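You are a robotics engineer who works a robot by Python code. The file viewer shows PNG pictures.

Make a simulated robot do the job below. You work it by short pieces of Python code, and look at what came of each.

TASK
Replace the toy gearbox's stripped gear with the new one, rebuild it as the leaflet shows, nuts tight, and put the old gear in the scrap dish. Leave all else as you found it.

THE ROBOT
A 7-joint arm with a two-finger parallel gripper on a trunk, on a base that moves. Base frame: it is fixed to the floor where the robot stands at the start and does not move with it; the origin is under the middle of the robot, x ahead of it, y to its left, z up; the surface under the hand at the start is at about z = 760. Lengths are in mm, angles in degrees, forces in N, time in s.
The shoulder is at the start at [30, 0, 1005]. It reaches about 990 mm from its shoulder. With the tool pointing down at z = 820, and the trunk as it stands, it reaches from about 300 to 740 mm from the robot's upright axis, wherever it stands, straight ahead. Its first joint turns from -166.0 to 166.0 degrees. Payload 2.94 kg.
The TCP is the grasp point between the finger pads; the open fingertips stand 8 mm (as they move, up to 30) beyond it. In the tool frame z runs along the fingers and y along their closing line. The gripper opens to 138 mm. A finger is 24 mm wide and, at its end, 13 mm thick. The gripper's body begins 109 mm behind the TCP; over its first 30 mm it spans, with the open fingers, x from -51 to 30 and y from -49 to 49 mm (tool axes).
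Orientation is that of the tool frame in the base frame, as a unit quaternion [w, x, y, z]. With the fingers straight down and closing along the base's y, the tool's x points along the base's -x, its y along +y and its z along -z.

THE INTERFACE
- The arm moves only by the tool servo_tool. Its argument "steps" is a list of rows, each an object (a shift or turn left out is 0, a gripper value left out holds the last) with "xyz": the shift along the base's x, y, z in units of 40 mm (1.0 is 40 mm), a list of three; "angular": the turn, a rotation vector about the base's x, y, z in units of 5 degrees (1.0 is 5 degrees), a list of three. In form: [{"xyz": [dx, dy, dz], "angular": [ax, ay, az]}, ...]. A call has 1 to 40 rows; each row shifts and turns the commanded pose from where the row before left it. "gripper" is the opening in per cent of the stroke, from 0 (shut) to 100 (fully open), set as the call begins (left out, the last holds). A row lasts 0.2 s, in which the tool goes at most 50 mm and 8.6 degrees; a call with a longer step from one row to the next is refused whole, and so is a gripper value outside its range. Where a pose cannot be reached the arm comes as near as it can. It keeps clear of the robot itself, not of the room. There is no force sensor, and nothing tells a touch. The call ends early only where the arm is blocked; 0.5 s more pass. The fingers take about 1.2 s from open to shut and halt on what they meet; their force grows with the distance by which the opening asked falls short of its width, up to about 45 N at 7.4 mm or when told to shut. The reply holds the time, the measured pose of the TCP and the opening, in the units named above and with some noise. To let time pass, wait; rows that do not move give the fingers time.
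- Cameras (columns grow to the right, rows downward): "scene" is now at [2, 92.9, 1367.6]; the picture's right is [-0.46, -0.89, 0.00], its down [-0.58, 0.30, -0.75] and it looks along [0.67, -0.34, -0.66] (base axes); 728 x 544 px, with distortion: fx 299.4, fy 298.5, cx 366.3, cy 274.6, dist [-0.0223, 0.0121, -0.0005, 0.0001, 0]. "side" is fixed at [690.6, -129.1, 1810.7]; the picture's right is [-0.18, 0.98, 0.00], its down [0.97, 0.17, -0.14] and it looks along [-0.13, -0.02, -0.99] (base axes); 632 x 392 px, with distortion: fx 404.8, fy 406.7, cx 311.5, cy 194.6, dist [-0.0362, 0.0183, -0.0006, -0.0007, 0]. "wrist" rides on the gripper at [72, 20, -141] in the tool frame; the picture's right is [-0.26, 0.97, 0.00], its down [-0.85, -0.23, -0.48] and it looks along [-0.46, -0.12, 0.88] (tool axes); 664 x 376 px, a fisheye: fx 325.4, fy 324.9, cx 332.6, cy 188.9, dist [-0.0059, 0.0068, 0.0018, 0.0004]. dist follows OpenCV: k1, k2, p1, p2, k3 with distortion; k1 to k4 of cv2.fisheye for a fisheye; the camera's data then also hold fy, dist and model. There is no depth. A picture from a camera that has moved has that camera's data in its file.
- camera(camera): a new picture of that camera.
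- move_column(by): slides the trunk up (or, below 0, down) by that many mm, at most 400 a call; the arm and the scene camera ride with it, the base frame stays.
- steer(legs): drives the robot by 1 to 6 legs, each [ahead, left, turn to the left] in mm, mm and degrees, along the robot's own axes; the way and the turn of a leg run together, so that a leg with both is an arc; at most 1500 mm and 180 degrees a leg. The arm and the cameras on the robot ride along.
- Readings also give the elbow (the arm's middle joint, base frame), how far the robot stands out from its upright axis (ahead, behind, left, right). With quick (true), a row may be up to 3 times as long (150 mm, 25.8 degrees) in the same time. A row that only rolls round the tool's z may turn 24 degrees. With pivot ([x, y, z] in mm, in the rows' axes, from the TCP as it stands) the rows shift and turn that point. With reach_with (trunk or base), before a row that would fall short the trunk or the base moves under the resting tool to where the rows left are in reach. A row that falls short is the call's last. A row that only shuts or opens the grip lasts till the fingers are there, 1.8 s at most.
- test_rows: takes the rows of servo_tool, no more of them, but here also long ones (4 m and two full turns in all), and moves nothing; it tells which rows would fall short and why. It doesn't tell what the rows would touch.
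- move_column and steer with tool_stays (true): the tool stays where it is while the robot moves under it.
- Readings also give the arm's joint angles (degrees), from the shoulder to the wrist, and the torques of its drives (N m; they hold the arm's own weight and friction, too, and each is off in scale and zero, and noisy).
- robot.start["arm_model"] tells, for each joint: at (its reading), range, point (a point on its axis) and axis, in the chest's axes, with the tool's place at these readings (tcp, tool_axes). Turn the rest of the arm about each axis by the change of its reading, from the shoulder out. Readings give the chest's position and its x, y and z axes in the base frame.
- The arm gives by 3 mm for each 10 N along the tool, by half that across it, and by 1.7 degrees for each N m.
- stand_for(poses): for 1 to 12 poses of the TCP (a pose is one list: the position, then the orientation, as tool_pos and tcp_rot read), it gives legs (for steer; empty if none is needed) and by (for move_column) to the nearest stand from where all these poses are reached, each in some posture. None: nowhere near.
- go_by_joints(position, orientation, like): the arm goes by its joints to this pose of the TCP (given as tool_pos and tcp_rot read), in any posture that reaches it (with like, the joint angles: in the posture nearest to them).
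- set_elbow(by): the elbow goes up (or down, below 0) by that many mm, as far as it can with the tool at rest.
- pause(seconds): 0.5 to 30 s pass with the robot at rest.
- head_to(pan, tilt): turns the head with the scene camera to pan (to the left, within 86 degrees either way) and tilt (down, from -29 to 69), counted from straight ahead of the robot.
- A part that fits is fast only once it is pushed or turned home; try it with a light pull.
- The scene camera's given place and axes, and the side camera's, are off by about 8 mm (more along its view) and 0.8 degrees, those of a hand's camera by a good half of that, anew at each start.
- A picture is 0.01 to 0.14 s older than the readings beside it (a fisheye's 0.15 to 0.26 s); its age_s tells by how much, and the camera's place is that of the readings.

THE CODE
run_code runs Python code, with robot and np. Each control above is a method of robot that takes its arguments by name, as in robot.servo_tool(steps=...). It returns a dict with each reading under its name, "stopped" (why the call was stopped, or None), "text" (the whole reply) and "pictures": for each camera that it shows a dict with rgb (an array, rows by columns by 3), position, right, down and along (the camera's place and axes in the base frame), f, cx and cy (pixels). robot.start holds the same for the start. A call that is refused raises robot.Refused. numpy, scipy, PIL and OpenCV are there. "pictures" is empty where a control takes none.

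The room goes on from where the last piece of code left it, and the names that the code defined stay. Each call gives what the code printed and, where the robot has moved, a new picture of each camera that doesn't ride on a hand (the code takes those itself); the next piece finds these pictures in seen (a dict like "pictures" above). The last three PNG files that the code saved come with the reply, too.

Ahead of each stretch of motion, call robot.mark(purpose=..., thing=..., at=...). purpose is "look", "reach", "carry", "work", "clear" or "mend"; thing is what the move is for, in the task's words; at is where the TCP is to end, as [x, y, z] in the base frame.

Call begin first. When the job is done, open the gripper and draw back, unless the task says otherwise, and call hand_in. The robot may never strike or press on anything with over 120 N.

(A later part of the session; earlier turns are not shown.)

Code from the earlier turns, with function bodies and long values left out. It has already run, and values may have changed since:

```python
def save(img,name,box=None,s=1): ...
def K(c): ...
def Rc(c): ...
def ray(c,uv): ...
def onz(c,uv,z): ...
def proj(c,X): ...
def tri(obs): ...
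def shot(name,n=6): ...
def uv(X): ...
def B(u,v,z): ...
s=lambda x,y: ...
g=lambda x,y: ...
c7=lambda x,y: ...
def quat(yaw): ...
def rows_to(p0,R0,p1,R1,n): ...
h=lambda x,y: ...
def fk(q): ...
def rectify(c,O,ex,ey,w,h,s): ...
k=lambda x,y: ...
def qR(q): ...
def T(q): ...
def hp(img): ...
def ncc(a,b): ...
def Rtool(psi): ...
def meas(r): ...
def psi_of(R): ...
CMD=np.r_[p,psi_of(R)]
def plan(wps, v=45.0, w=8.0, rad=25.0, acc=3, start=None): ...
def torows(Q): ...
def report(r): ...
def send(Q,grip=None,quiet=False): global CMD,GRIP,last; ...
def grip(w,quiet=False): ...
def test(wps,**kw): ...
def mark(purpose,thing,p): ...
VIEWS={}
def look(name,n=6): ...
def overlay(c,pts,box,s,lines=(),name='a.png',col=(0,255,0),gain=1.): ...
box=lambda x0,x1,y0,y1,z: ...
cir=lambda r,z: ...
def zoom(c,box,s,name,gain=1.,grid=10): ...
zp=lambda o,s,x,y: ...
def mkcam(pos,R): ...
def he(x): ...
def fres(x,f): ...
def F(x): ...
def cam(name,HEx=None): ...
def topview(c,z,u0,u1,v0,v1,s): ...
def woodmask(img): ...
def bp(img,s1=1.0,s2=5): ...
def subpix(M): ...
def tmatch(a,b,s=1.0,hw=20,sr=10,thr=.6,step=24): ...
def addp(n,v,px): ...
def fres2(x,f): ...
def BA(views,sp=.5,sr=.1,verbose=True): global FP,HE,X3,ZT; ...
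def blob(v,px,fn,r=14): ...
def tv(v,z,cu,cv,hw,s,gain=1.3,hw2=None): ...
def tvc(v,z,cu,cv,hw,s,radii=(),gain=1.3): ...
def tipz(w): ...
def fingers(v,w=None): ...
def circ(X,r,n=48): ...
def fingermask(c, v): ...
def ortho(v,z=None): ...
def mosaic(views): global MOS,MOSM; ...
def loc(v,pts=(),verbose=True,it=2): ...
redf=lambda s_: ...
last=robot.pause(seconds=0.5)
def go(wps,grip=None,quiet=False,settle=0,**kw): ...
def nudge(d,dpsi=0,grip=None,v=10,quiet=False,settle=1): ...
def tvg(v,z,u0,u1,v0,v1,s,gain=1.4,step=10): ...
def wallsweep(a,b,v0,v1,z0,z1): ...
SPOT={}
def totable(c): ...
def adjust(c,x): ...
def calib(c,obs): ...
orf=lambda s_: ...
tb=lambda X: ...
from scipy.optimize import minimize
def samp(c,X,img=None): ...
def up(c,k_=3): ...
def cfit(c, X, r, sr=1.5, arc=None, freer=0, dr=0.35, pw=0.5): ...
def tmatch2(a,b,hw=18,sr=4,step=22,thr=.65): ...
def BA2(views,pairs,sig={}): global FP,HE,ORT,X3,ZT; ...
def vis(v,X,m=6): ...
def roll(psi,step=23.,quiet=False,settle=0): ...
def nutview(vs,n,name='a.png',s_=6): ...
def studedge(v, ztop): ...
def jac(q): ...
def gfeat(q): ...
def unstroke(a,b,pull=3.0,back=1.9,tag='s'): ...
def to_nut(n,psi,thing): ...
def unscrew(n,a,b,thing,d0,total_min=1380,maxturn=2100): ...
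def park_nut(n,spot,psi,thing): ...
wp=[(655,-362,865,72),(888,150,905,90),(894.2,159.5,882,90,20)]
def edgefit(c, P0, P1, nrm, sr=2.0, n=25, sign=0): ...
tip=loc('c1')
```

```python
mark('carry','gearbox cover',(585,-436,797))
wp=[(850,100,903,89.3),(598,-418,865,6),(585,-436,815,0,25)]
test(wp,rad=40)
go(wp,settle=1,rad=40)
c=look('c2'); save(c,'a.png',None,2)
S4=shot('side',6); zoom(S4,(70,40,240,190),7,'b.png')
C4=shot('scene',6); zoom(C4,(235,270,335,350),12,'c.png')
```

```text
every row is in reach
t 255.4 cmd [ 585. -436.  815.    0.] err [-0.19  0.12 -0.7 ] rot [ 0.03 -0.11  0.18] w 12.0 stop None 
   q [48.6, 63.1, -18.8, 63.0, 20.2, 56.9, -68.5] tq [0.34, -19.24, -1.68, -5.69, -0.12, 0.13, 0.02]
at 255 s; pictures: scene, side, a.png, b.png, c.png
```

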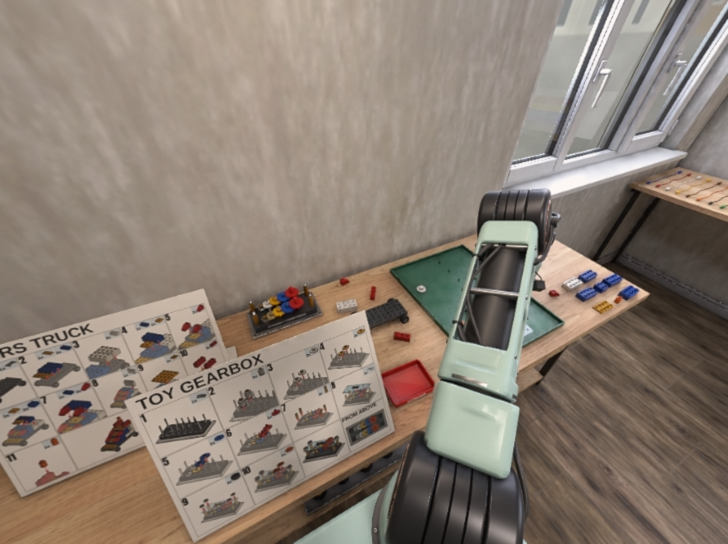

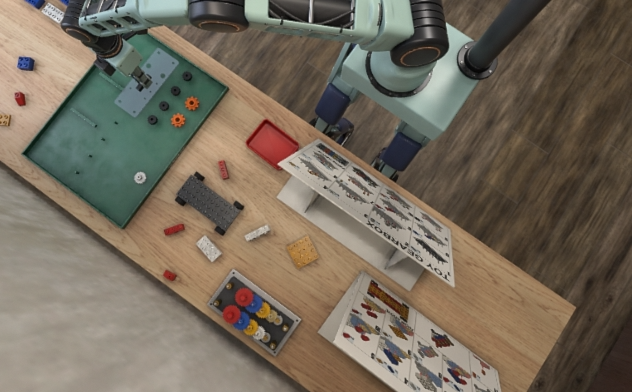

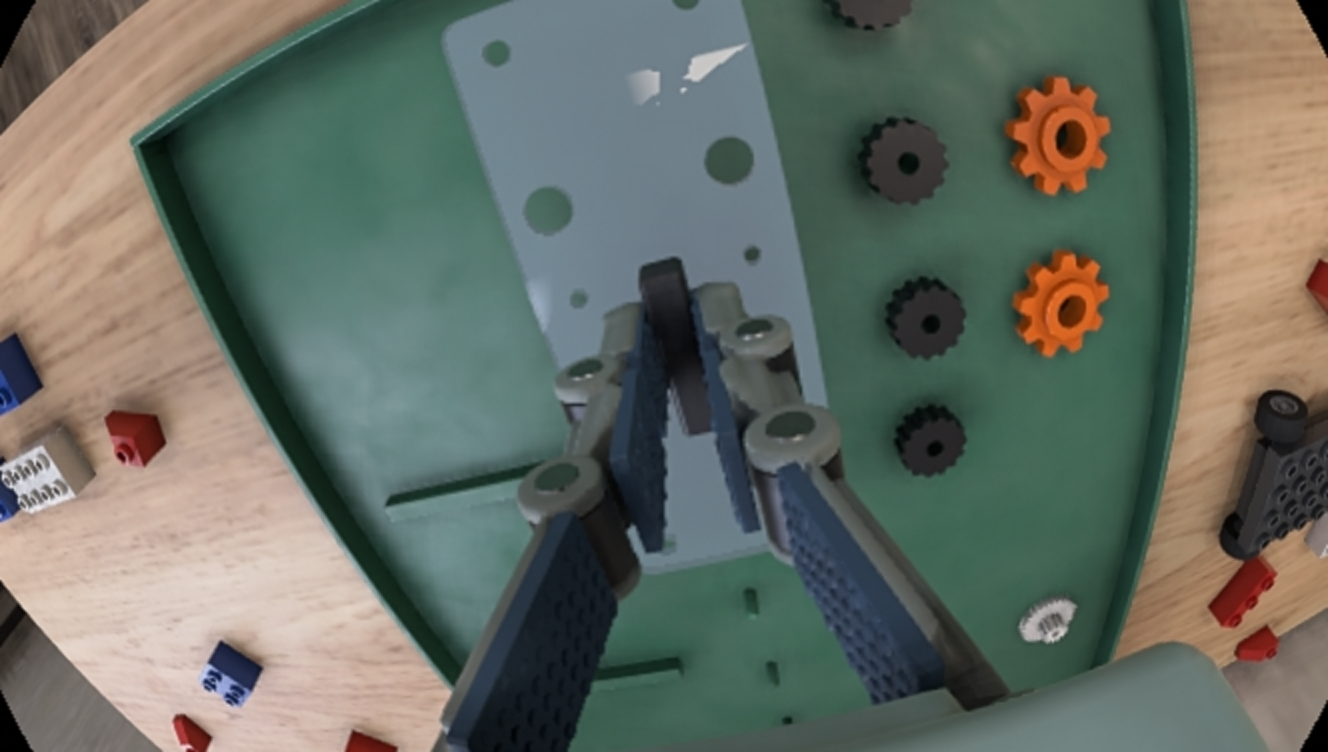

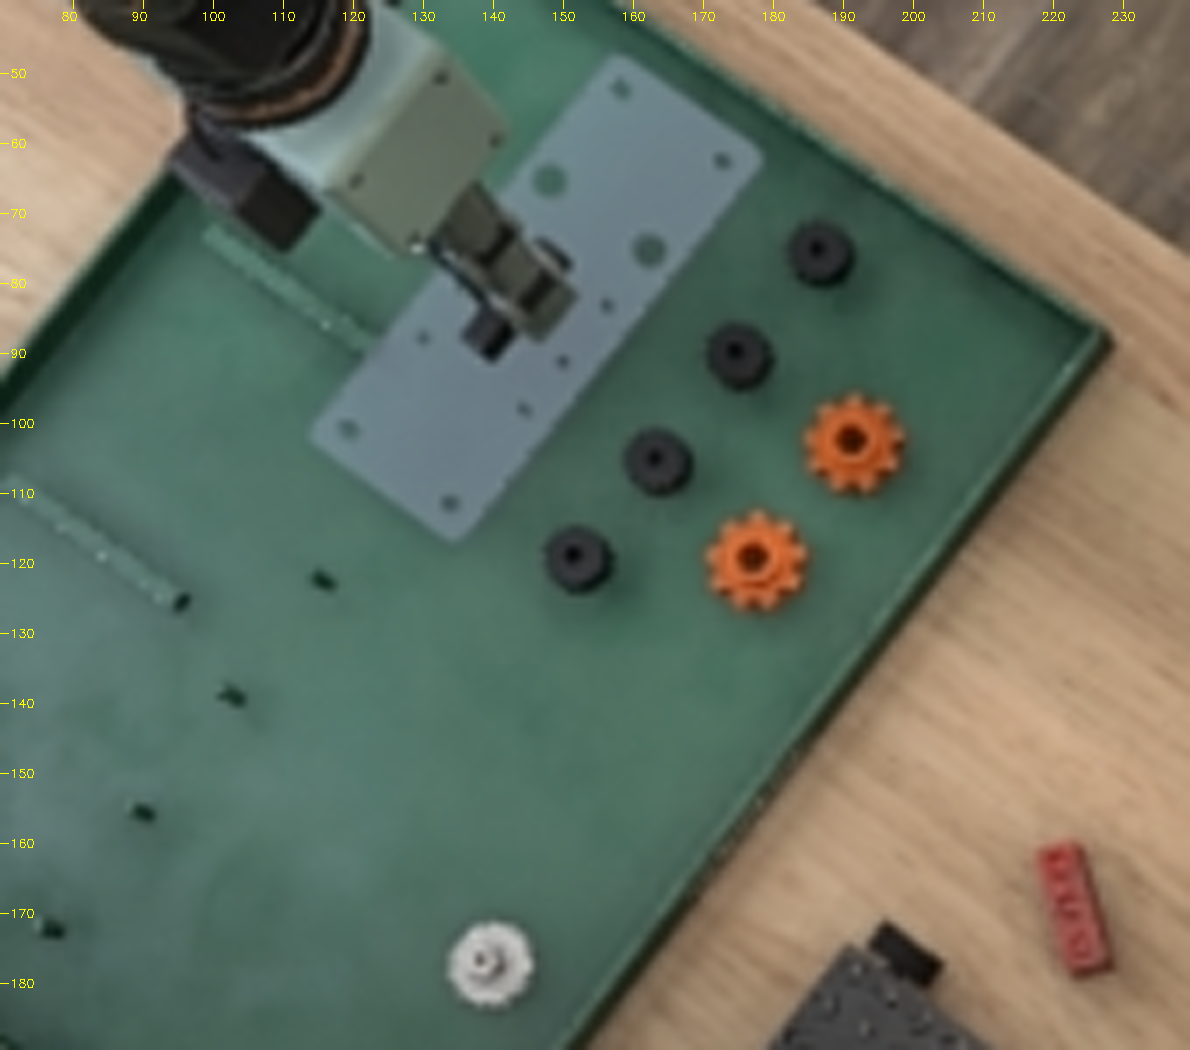

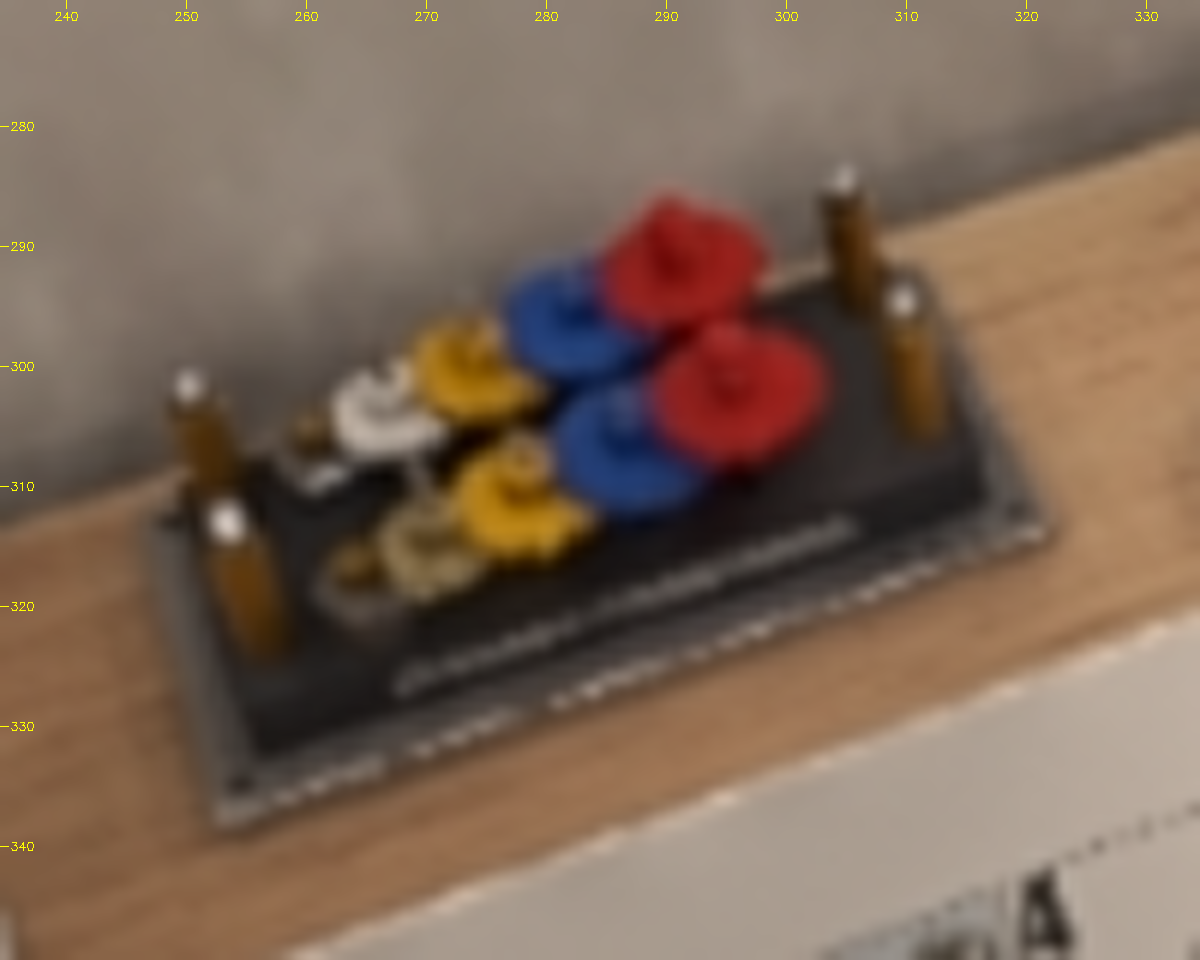

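```python
go([(585,-436,802,0,15),(585,-436,796.3,0,5)],settle=1)
c=look('cover_set'); SPOT['cover']=dict(cmd=CMD.copy(),p=meas(last)[0])
save(np.hstack([zoom(VIEWS[v],(200,0,440,300),3,None) for v in('c2','cover_set')]),'a.png')
```

```text
t 256.3 cmd [ 585.  -436.   796.3    0. ] err [1.51 0.26 2.8 ] rot [ 0.05 -0.22  0.29] w 12.0 stop None 
   q [48.9, 64.7, -18.3, 62.5, 20.3, 55.6, -68.6] tq [1.21, -16.76, -0.66, -4.46, 0.17, -0.47, -0.08]
at 256 s; pictures: scene, side, a.png
```

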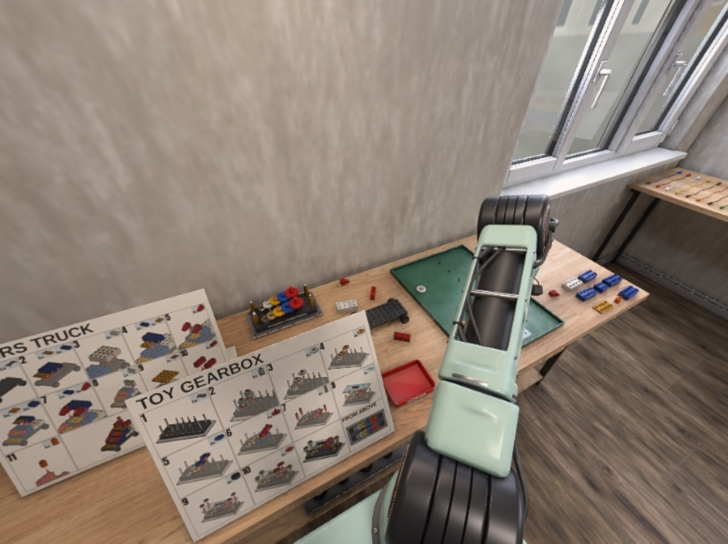

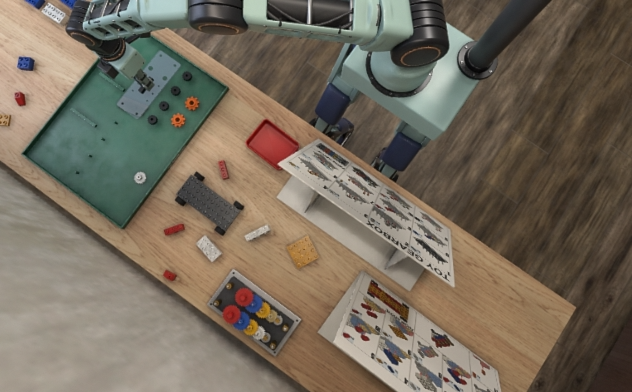

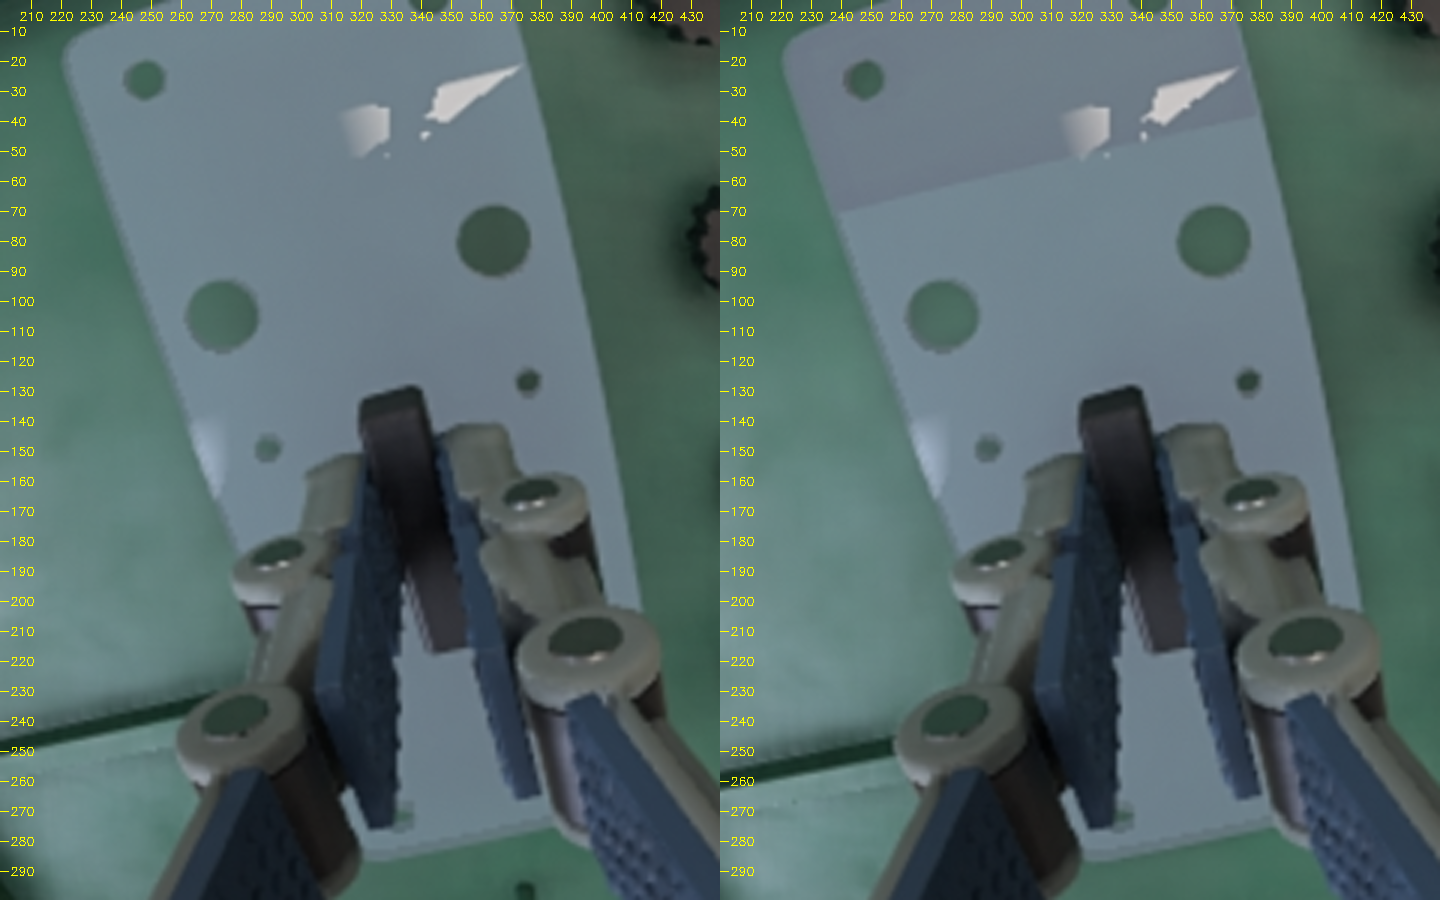

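```python
mark('clear','gearbox cover',(585,-436,830))
nudge([0,0,1.5],grip=21,settle=1,quiet=True)
mark('reach','near red gear',(869.5,116.5,862))
wp=[(585,-436,865,-6),(860,105,905,-90),(869.7,118,886,-90,20)]
go(wp,settle=2,rad=40,w=8.4)
look('g0',10);tip=loc('g0')
save(VIEWS['g0'],'a.png',None,2)
save(tvg('g0',808,840,950,135,255,11),'b.png')
```

```text
t 261.2 cmd [869.7 118.  886.  -90. ] err [ 1.07 -1.2  -0.5 ] rot [-0.23  0.28 -0.07] w 20.7 stop None 
   q [-20.0, 58.9, -37.3, 66.9, 34.8, 65.0, 72.4] tq [0.36, -17.72, -3.21, -5.0, 0.04, -0.09, -0.01]
g0 n 90 rms 0.47 corr [ 0.51 -1.36 -0.18  0.11 -0.06  0.04] sd [0.05 0.12 0.19] 
    TCP [871.29 115.45 885.32] tip [871.17 115.38 855.32] rot [-0.12  0.22 -0.03] true-cmd [ 1.59 -2.55 -0.68]
at 261 s; pictures: scene, side, a.png, b.png
```

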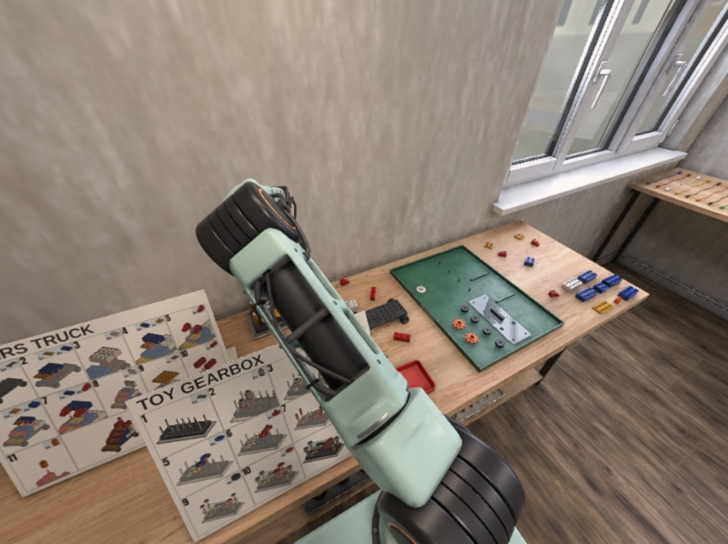

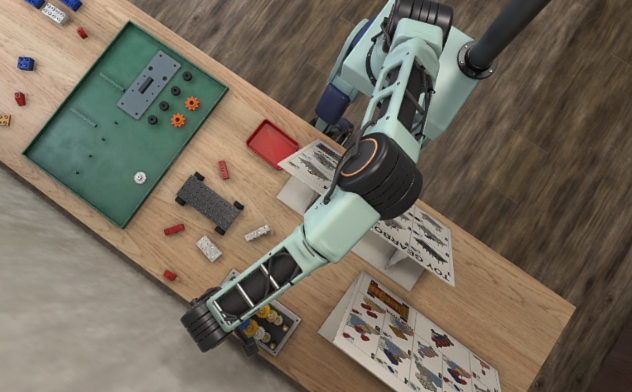

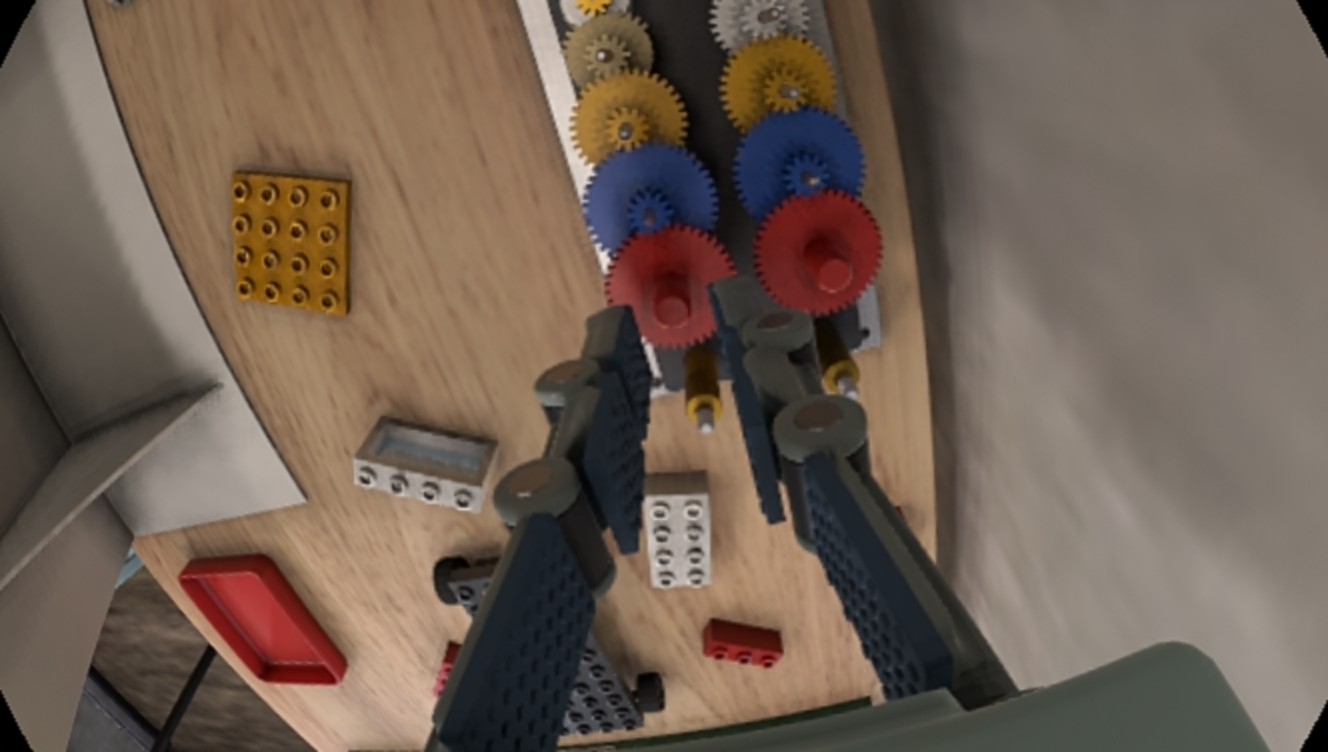

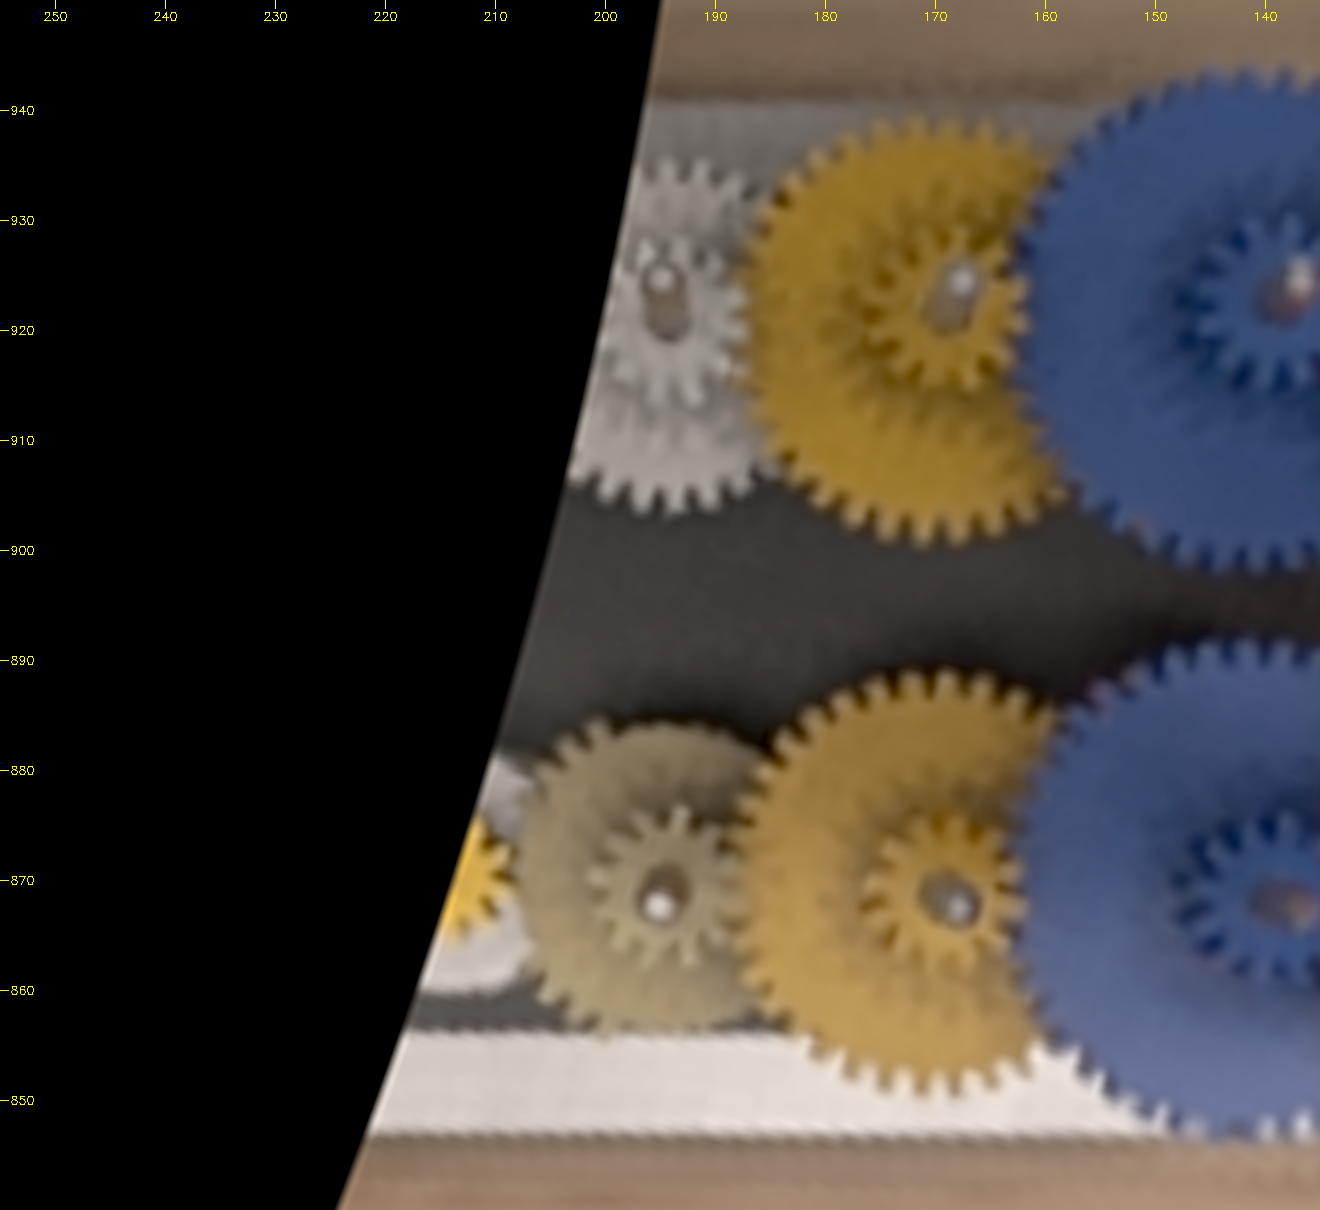

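```python
zoom(VIEWS['g0'],(270,0,450,230),6,'a.png',1.3)
save(np.vstack([tvg('g0',z,840,950,60,210,5.5) for z in (820,833.5)]),'b.png')
save(np.vstack([tvg(v,812,835,895,60,250,7) for v in ('w3','NL_0','w2')]),'c.png')
```

```text
at 261 s; pictures: a.png, b.png, c.png
```

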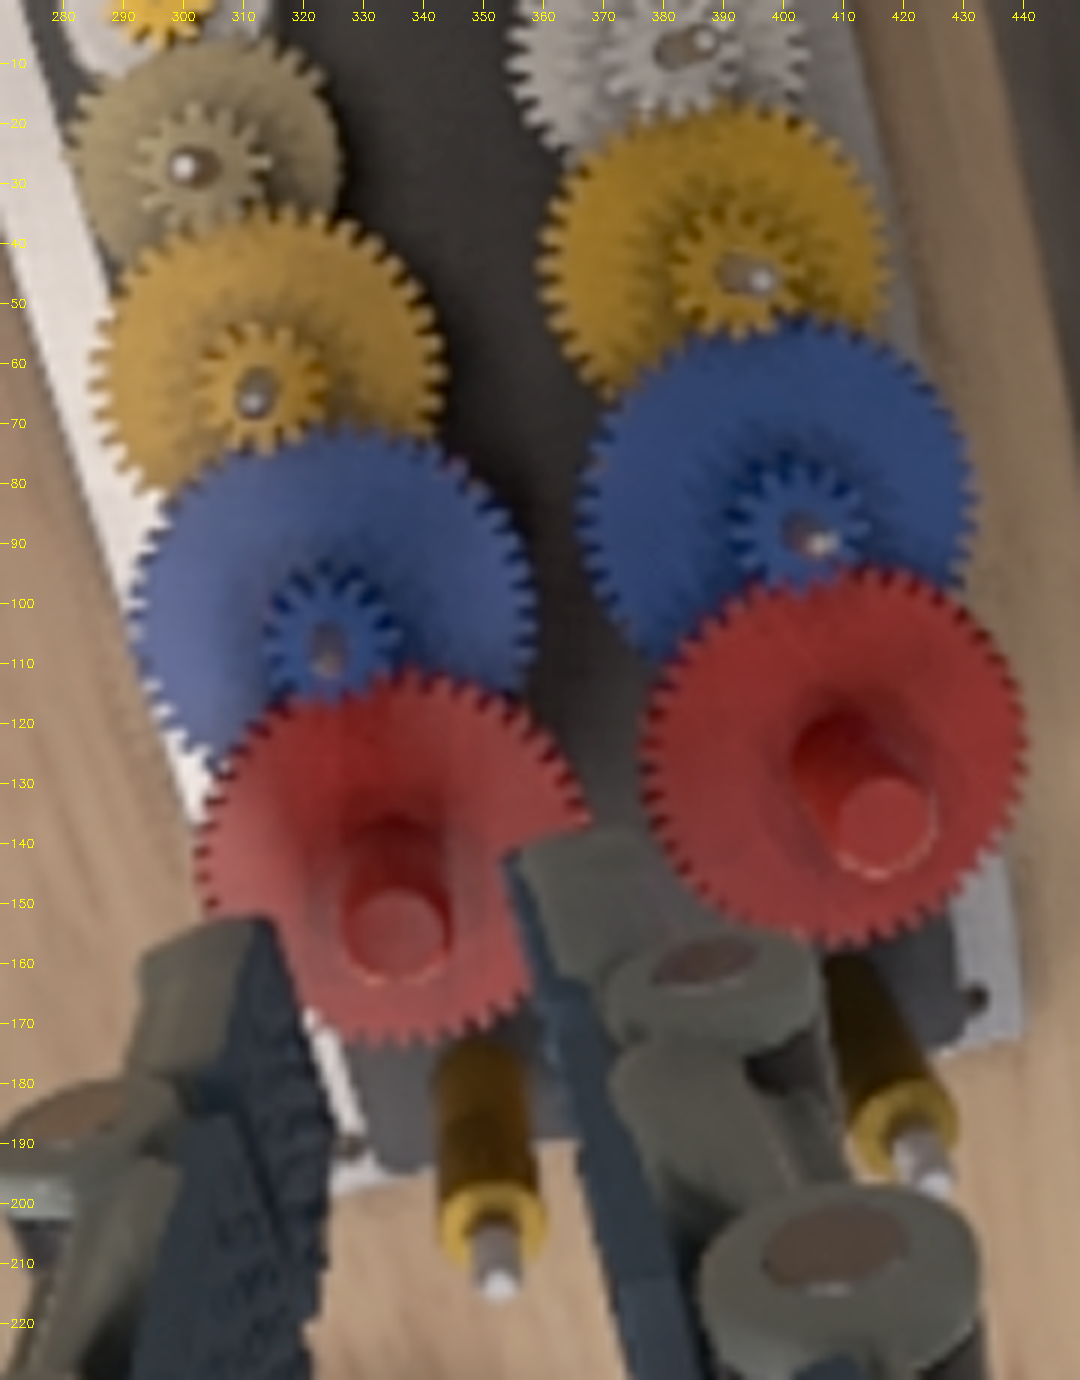

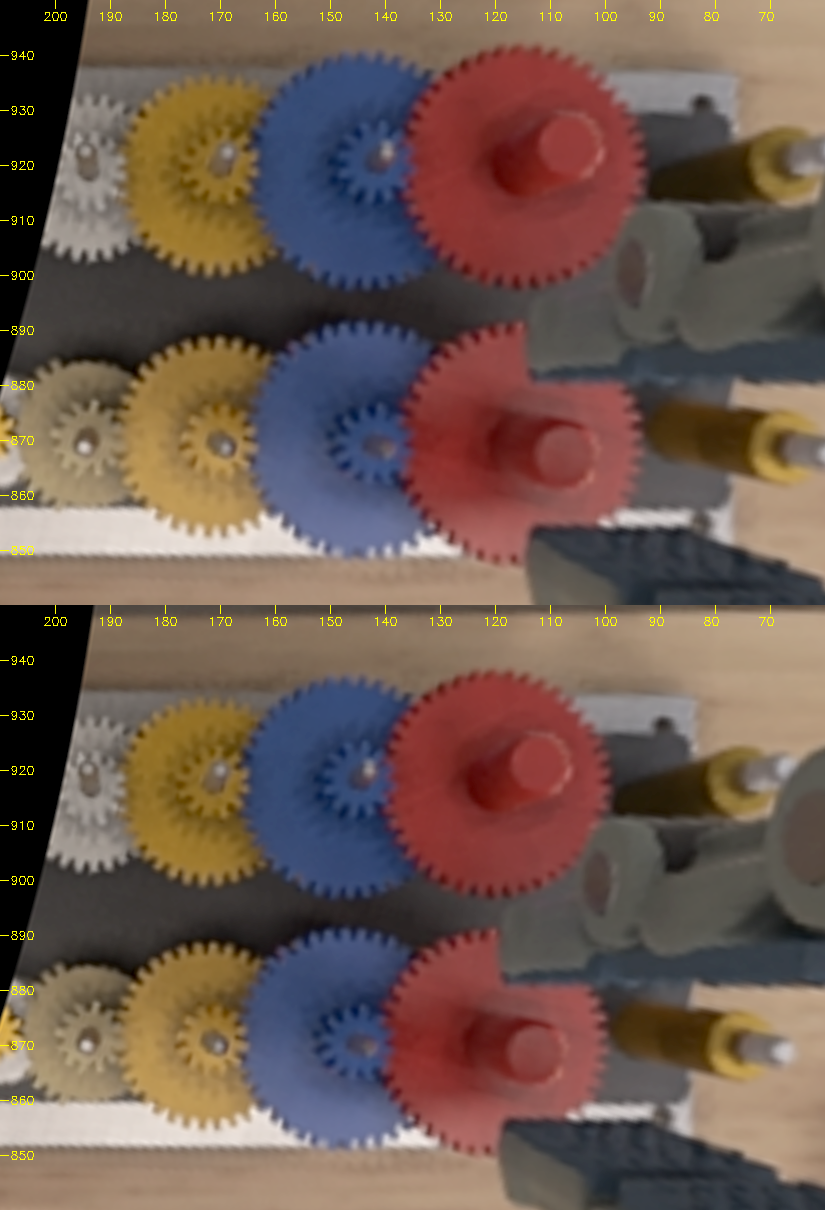

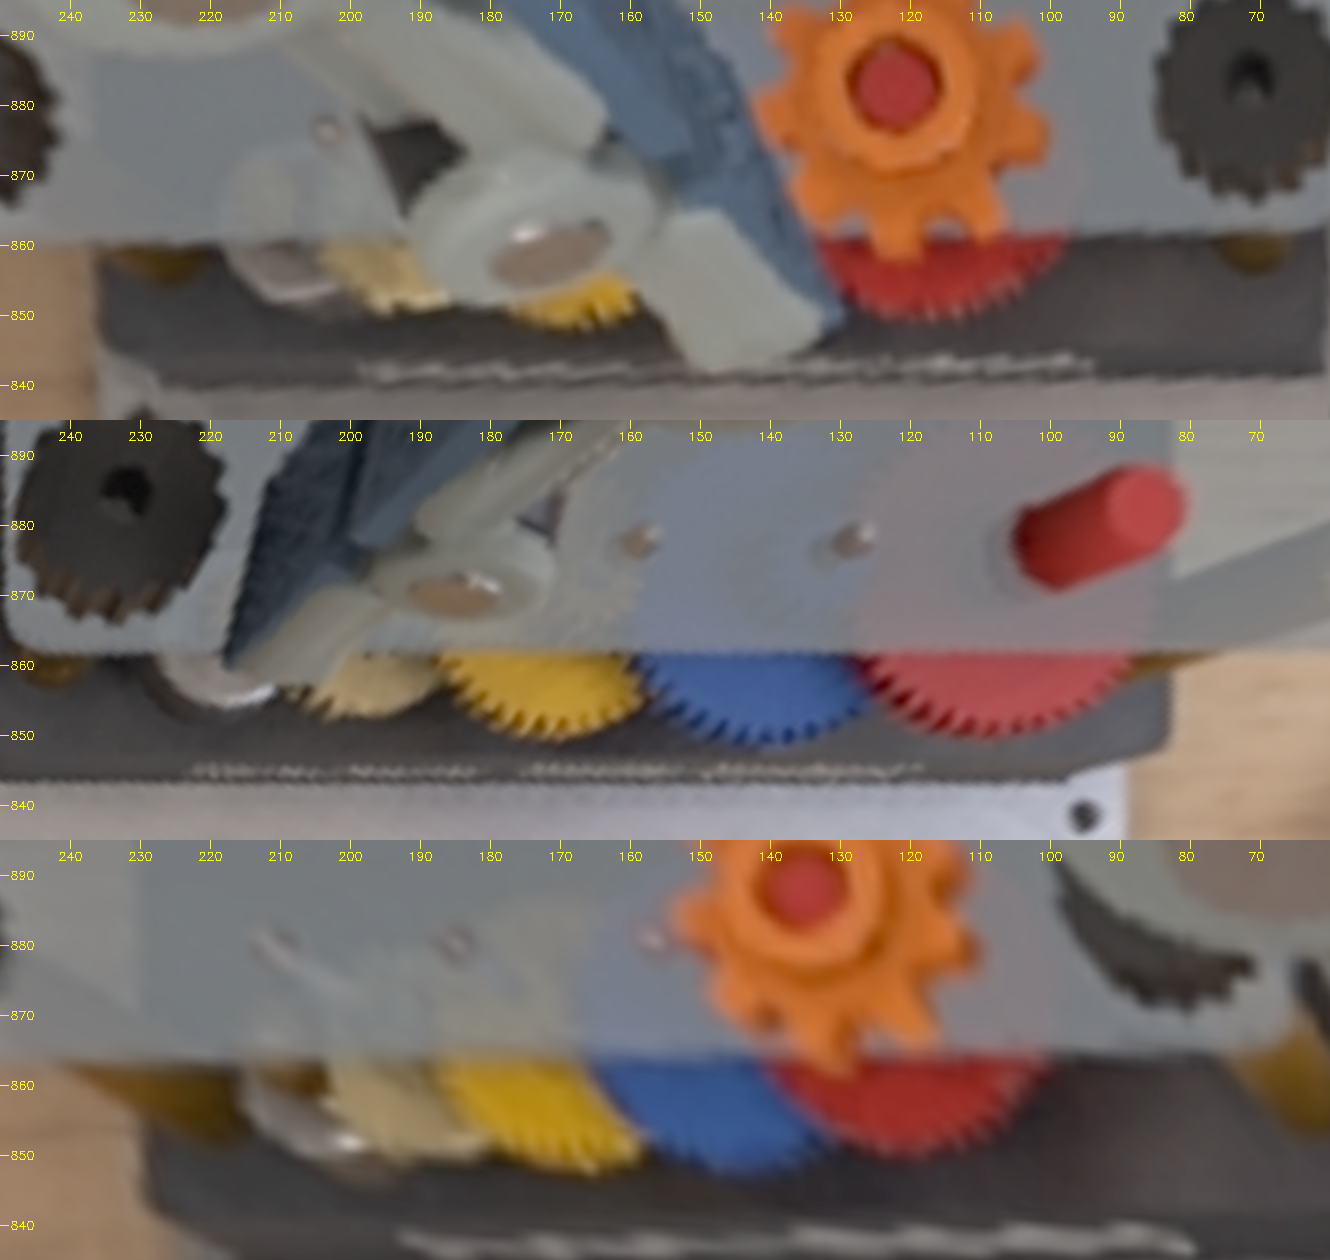

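```python
def gearsig(cu,C,rp,a,inn=2.4):
    D=np.c_[np.cos(a),np.sin(a),0*a]
    S=samp(cu,np.stack([C+D*(rp-inn),C+D*(rp-.3),C+D*(rp+.3)]),cu['rgb'])
    ref=S[0]; d=(np.linalg.norm(S[1]-ref,axis=1)+np.linalg.norm(S[2]-ref,axis=1))/2
    return d
from scipy.ndimage import uniform_filter1d
def gearfit(c,X,N,arcs=((0,360),),sr=1.2,rp=None,inn=2.4):
    if isinstance(c,str): c=cam(c)
    cu=up(c); rp=N/2 if rp is None else rp; st=360/N/10
    As=[np.radians(np.arange(a0,a1,st)) for a0,a1 in arcs]
    def H(x):
        C=np.array([X[0]+x[0],X[1]+x[1],X[2]]);h=0;n=0
        for a in As:
            d=gearsig(cu,C,rp,a,inn); m=uniform_filter1d(d,10,mode='reflect'); e=-(d-m)/(m+.35); h+=(e*np.exp(1j*N*a)).sum();n+=len(a)
        return h/n
    gs=[(a_,b_) for a_ in np.arange(-sr,sr+.01,.3) for b_ in np.arange(-sr,sr+.01,.3)]
    x=np.array(max(gs,key=lambda x:abs(H(x))))
    x=minimize(lambda x:-abs(H(x)),x,method='Nelder-Mead',options=dict(initial_simplex=x+np.r_[np.zeros((1,2)),np.eye(2)*.15],xatol=.01,fatol=1e-5)).x
    h=H(x); return np.array([X[0]+x[0],X[1]+x[1],X[2]]),round(float(np.degrees(np.angle(h))/N%(360/N)),2),round(float(abs(h)),3)
c=cam('g0')
for nm,X,Ns,arcs in [('redF',(919.7,115,820),(41,42,43),((120,420),)),('redN',(869.5,115,820),(41,42,43),((0,60),(120,180),(240,300))),('blueN',(870,143.5,820),(41,42,43),((-40,60),(120,220))),('blueF',(919.5,143.5,820),(41,42,43),((-40,60),(120,220))),
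   ('yelN',(870.5,170.7,820),(35,36,37),((-30,70),(110,210))),('yelF',(918,170.7,820),(35,36,37),((-30,70),(110,210)))]:
    for N in Ns: print(nm,N,gearfit(c,X,N,arcs))
for nm,X in [('pinionB',(870,141,820)),('pinionY',(870,169.7,820)),('pinionW',(870,194.5,820))]:
    for N in (11,12,13): print(nm,N,gearfit(c,X,N,((-50,230),),rp=6))
print(c['position'])
```

```text
redF 41 (array([919.95, 114.24, 820.  ]), 3.26, 0.151)
redF 42 (array([919.95, 115.02, 820.  ]), 0.99, 0.199)
redF 43 (array([920.2 , 115.86, 820.  ]), 7.06, 0.136)
redN 41 (array([869.65, 116.05, 820.  ]), 8.51, 0.201)
redN 42 (array([869.16, 115.39, 820.  ]), 0.95, 0.273)
redN 43 (array([868.38, 115.38, 820.  ]), 0.93, 0.203)
blueN 41 (array([870.09, 143.36, 820.  ]), 2.74, 0.254)
blueN 42 (array([869.86, 144.22, 820.  ]), 0.54, 0.245)
blueN 43 (array([869.19, 143.59, 820.  ]), 1.94, 0.184)
blueF 41 (array([919.05, 144.52, 820.  ]), 7.75, 0.161)
blueF 42 (array([919.26, 143.74, 820.  ]), 1.19, 0.157)
blueF 43 (array([920.05, 143.46, 820.  ]), 4.74, 0.132)
yelN 35 (array([870.56, 171.81, 820.  ]), 3.89, 0.262)
yelN 36 (array([870.48, 171.04, 820.  ]), 6.29, 0.22)
yelN 37 (array([869.65, 171.13, 820.  ]), 5.73, 0.205)
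yelF 35 (array([918.21, 171.52, 820.  ]), 3.27, 0.115)
yelF 36 (array([918.56, 170.79, 820.  ]), 5.97, 0.106)
yelF 37 (array([919.59, 170.84, 820.  ]), 1.12, 0.12)
pinionB 11 (array([869.19, 142.65, 820.  ]), 13.57, 0.333)
pinionB 12 (array([869.13, 141.91, 820.  ]), 19.71, 0.362)
pinionB 13 (array([869.16, 141.3 , 820.  ]), 25.19, 0.312)
pinionY 11 (array([869.7 , 170.83, 820.  ]), 15.51, 0.28)
pinionY 12 (array([869.54, 170.12, 820.  ]), 19.72, 0.325)
pinionY 13 (array([869.8 , 169.56, 820.  ]), 25.29, 0.311)
pinionW 11 (array([870.73, 194.  , 820.  ]), 21.89, 0.267)
pinionW 12 (array([869.99, 194.18, 820.  ]), 18.52, 0.324)
pinionW 13 (array([869.6 , 193.83, 820.  ]), 20.06, 0.238)
[ 887.    188.51 1022.86]
at 261 s; pictures: none, as the robot has not moved
```

```python
for nm,X in (('shaftN',[869.6,116.7,843.7]),('shaftF',[919.4,116.5,843.7])):
    ob=[]
    for v in ('NL_0','NL_e','c0','c1','cover_g','g0'):
        if vis(v,X):
            Y,rr=cfit(v,np.array(X),5.0,sr=1.2,freer=.3); print(nm,v,Y,round(rr,2)); ob.append((cam(v),proj(cam(v),Y)))
    print(tri(ob))
save(np.hstack([tvc(v,843.7,869.6,116.7,12,16,(5.2,)) for v in ('c0','c1','g0','NL_e')]),'a.png')
```

```text
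shaftN NL_0 [869.04 116.88 843.7 ] 4.64
shaftN NL_e [869.04 116.82 843.7 ] 4.76
shaftN c0 [868.94 117.35 843.7 ] 5.22
shaftN c1 [869.17 117.26 843.7 ] 5.17
shaftN cover_g [868.64 117.19 843.7 ] 5.17
shaftN g0 [869.45 116.98 843.7 ] 4.79
(array([869.07, 117.15, 844.01]), [array([0.1, 0.2]), array([-0.1,  0.2]), array([-0.3, -0.2]), array([ 0.2, -0.1]), array([-0.8,  0.2]), array([-0.7,  0.1])])
shaftF NL_e [918.76 116.25 843.7 ] 4.74
shaftF c0 [917.41 115.16 843.7 ] 6.42
shaftF c1 [917.18 114.96 843.7 ] 6.44
shaftF cover_g [918.04 115.99 843.7 ] 5.83
shaftF g0 [919.32 115.6  843.7 ] 5.32
(array([918.3 , 115.5 , 842.66]), [array([-0.2,  0.5]), array([-1. ,  0.6]), array([-1.4,  1.1]), array([-0.4, -1.3]), array([-2., -0.])])
at 261 s; pictures: a.png
```

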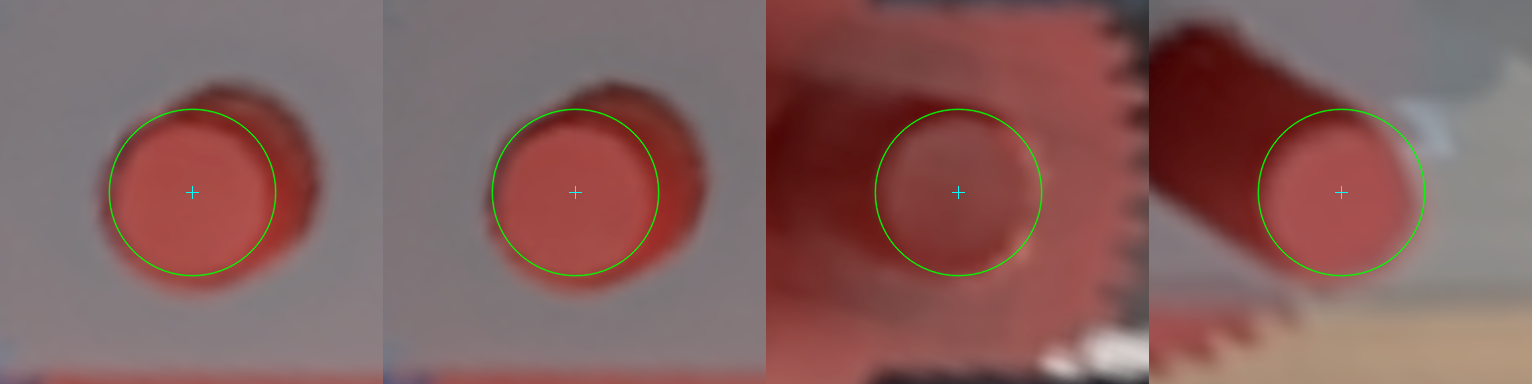

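```python
nudge(np.array([869.4,117,831.5])-tip,v=10)
look('g1',8);tip=loc('g1')
Y,rr=cfit('g1',np.array([869.4,117,843.9]),4.8,sr=1.2);print(Y,Y-tip)
overlay(cam('g1'),[],(285,100,400,215),8,fingers('g1')+[circ(Y,4.8)],'a.png',gain=1.6)
```

```text
t 262.4 cmd [867.93 119.62 862.18 -90.  ] err [ 1.18 -1.39 -1.08] rot [-0.23  0.28  0.09] w 20.7 stop None 
   q [-20.6, 60.9, -37.6, 68.0, 36.7, 62.8, 71.4] tq [0.61, -17.5, -3.55, -4.87, -0.03, -0.04, 0.02]
g1 n 86 rms 0.55 corr [ 0.12 -0.72  2.52  0.21 -0.14 -0.03] sd [0.04 0.11 0.19] 
    TCP [869.22 117.51 863.62] tip [869.15 117.5  833.62] rot [-0.02  0.14  0.05] true-cmd [ 1.29 -2.11  1.43]
[869.53 117.24 843.9 ] [ 0.38 -0.27 10.28]
at 262 s; pictures: scene, side, a.png
```

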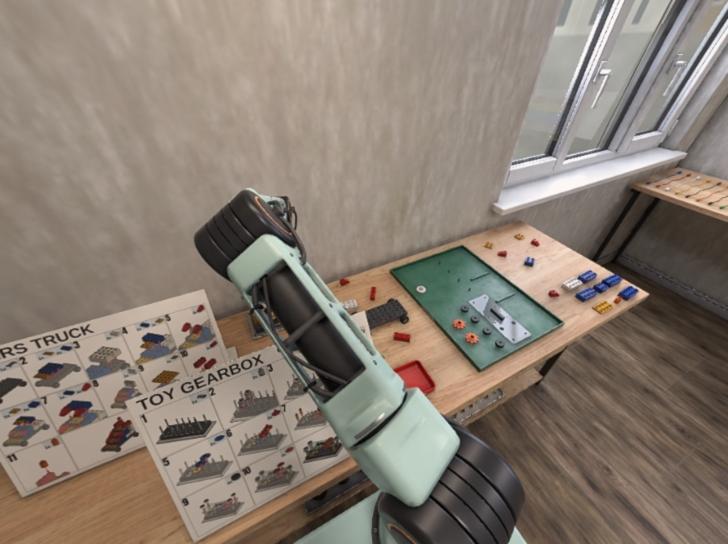

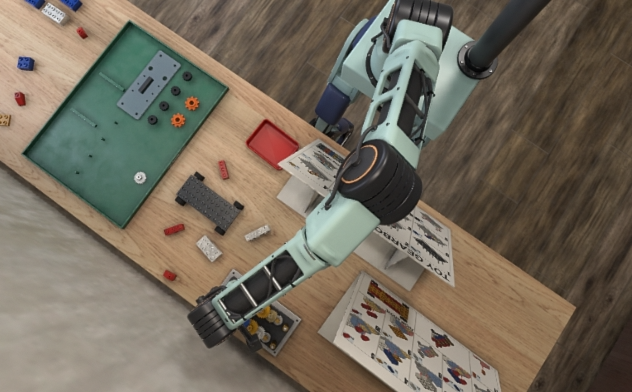

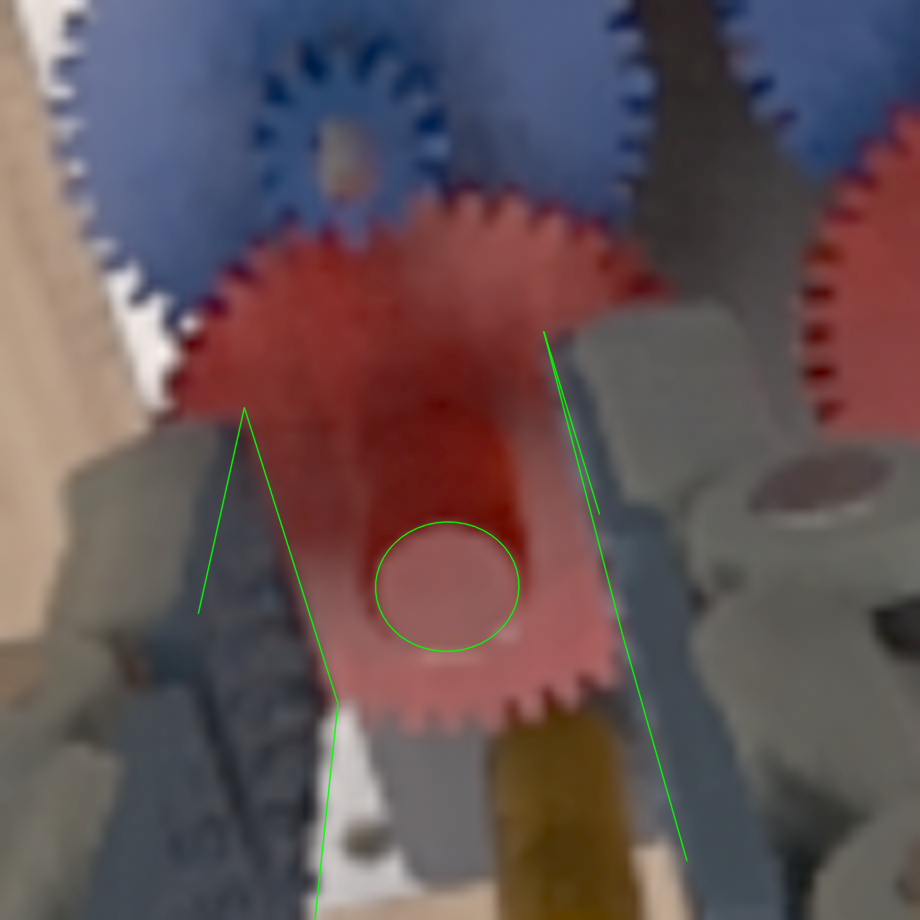

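```python
def nudge(d,dpsi=0,grip=None,v=10,quiet=False,settle=2): return go([(*(CMD[:3]+np.array(d,float)),CMD[3]+dpsi)],grip=grip,v=v,quiet=quiet,settle=settle)
nudge([.25,-.35,0],grip=0,settle=3)
look('red_g',8);loc('red_g')
mark('work','near red gear',(869.5,117,890))
go([(CMD[0],CMD[1],CMD[2]+8,CMD[3],5),(CMD[0],CMD[1],CMD[2]+30,CMD[3],10)],settle=2)
look('red_up',8);loc('red_up')
save(np.hstack([zoom(VIEWS[v],(280,60,400,210),6,None,1.5) for v in('red_g','red_up')]),'a.png')
```

```text
t 263.7 cmd [868.18 119.27 862.18 -90.  ] err [ 0.97 -1.13 -1.08] rot [-0.23  0.28  0.09] w 12.1 stop None 
   q [-20.6, 60.9, -37.6, 68.0, 36.7, 62.8, 71.4] tq [-0.05, -17.39, -3.58, -4.77, -0.04, 0.15, 0.07]
red_g n 89 rms 0.53 corr [ 0.24 -0.47  0.56  0.21 -0.18 -0.06] sd [0.04 0.11 0.18] 
    TCP [869.39 117.67 861.66] tip [869.33 117.67 831.66] rot [-0.02  0.1   0.03] true-cmd [ 1.21 -1.59 -0.53]
t 265.0 cmd [868.18 119.27 892.18 -90.  ] err [ 0.05 -0.35 -0.18] rot [-0.23  0.28  0.09] w 12.1 stop None 
   q [-20.9, 58.3, -38.4, 67.5, 35.4, 65.6, 72.1] tq [0.45, -17.73, -3.62, -4.96, -0.01, -0.06, 0.02]
red_up n 91 rms 0.55 corr [ 0.94 -0.95  0.44  0.21 -0.2  -0.08] sd [0.05 0.12 0.19] 
    TCP [869.17 117.97 892.44] tip [869.13 117.96 862.44] rot [-0.02  0.08  0.01] true-cmd [ 0.99 -1.3   0.25]
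at 265 s; pictures: scene, side, a.png
```

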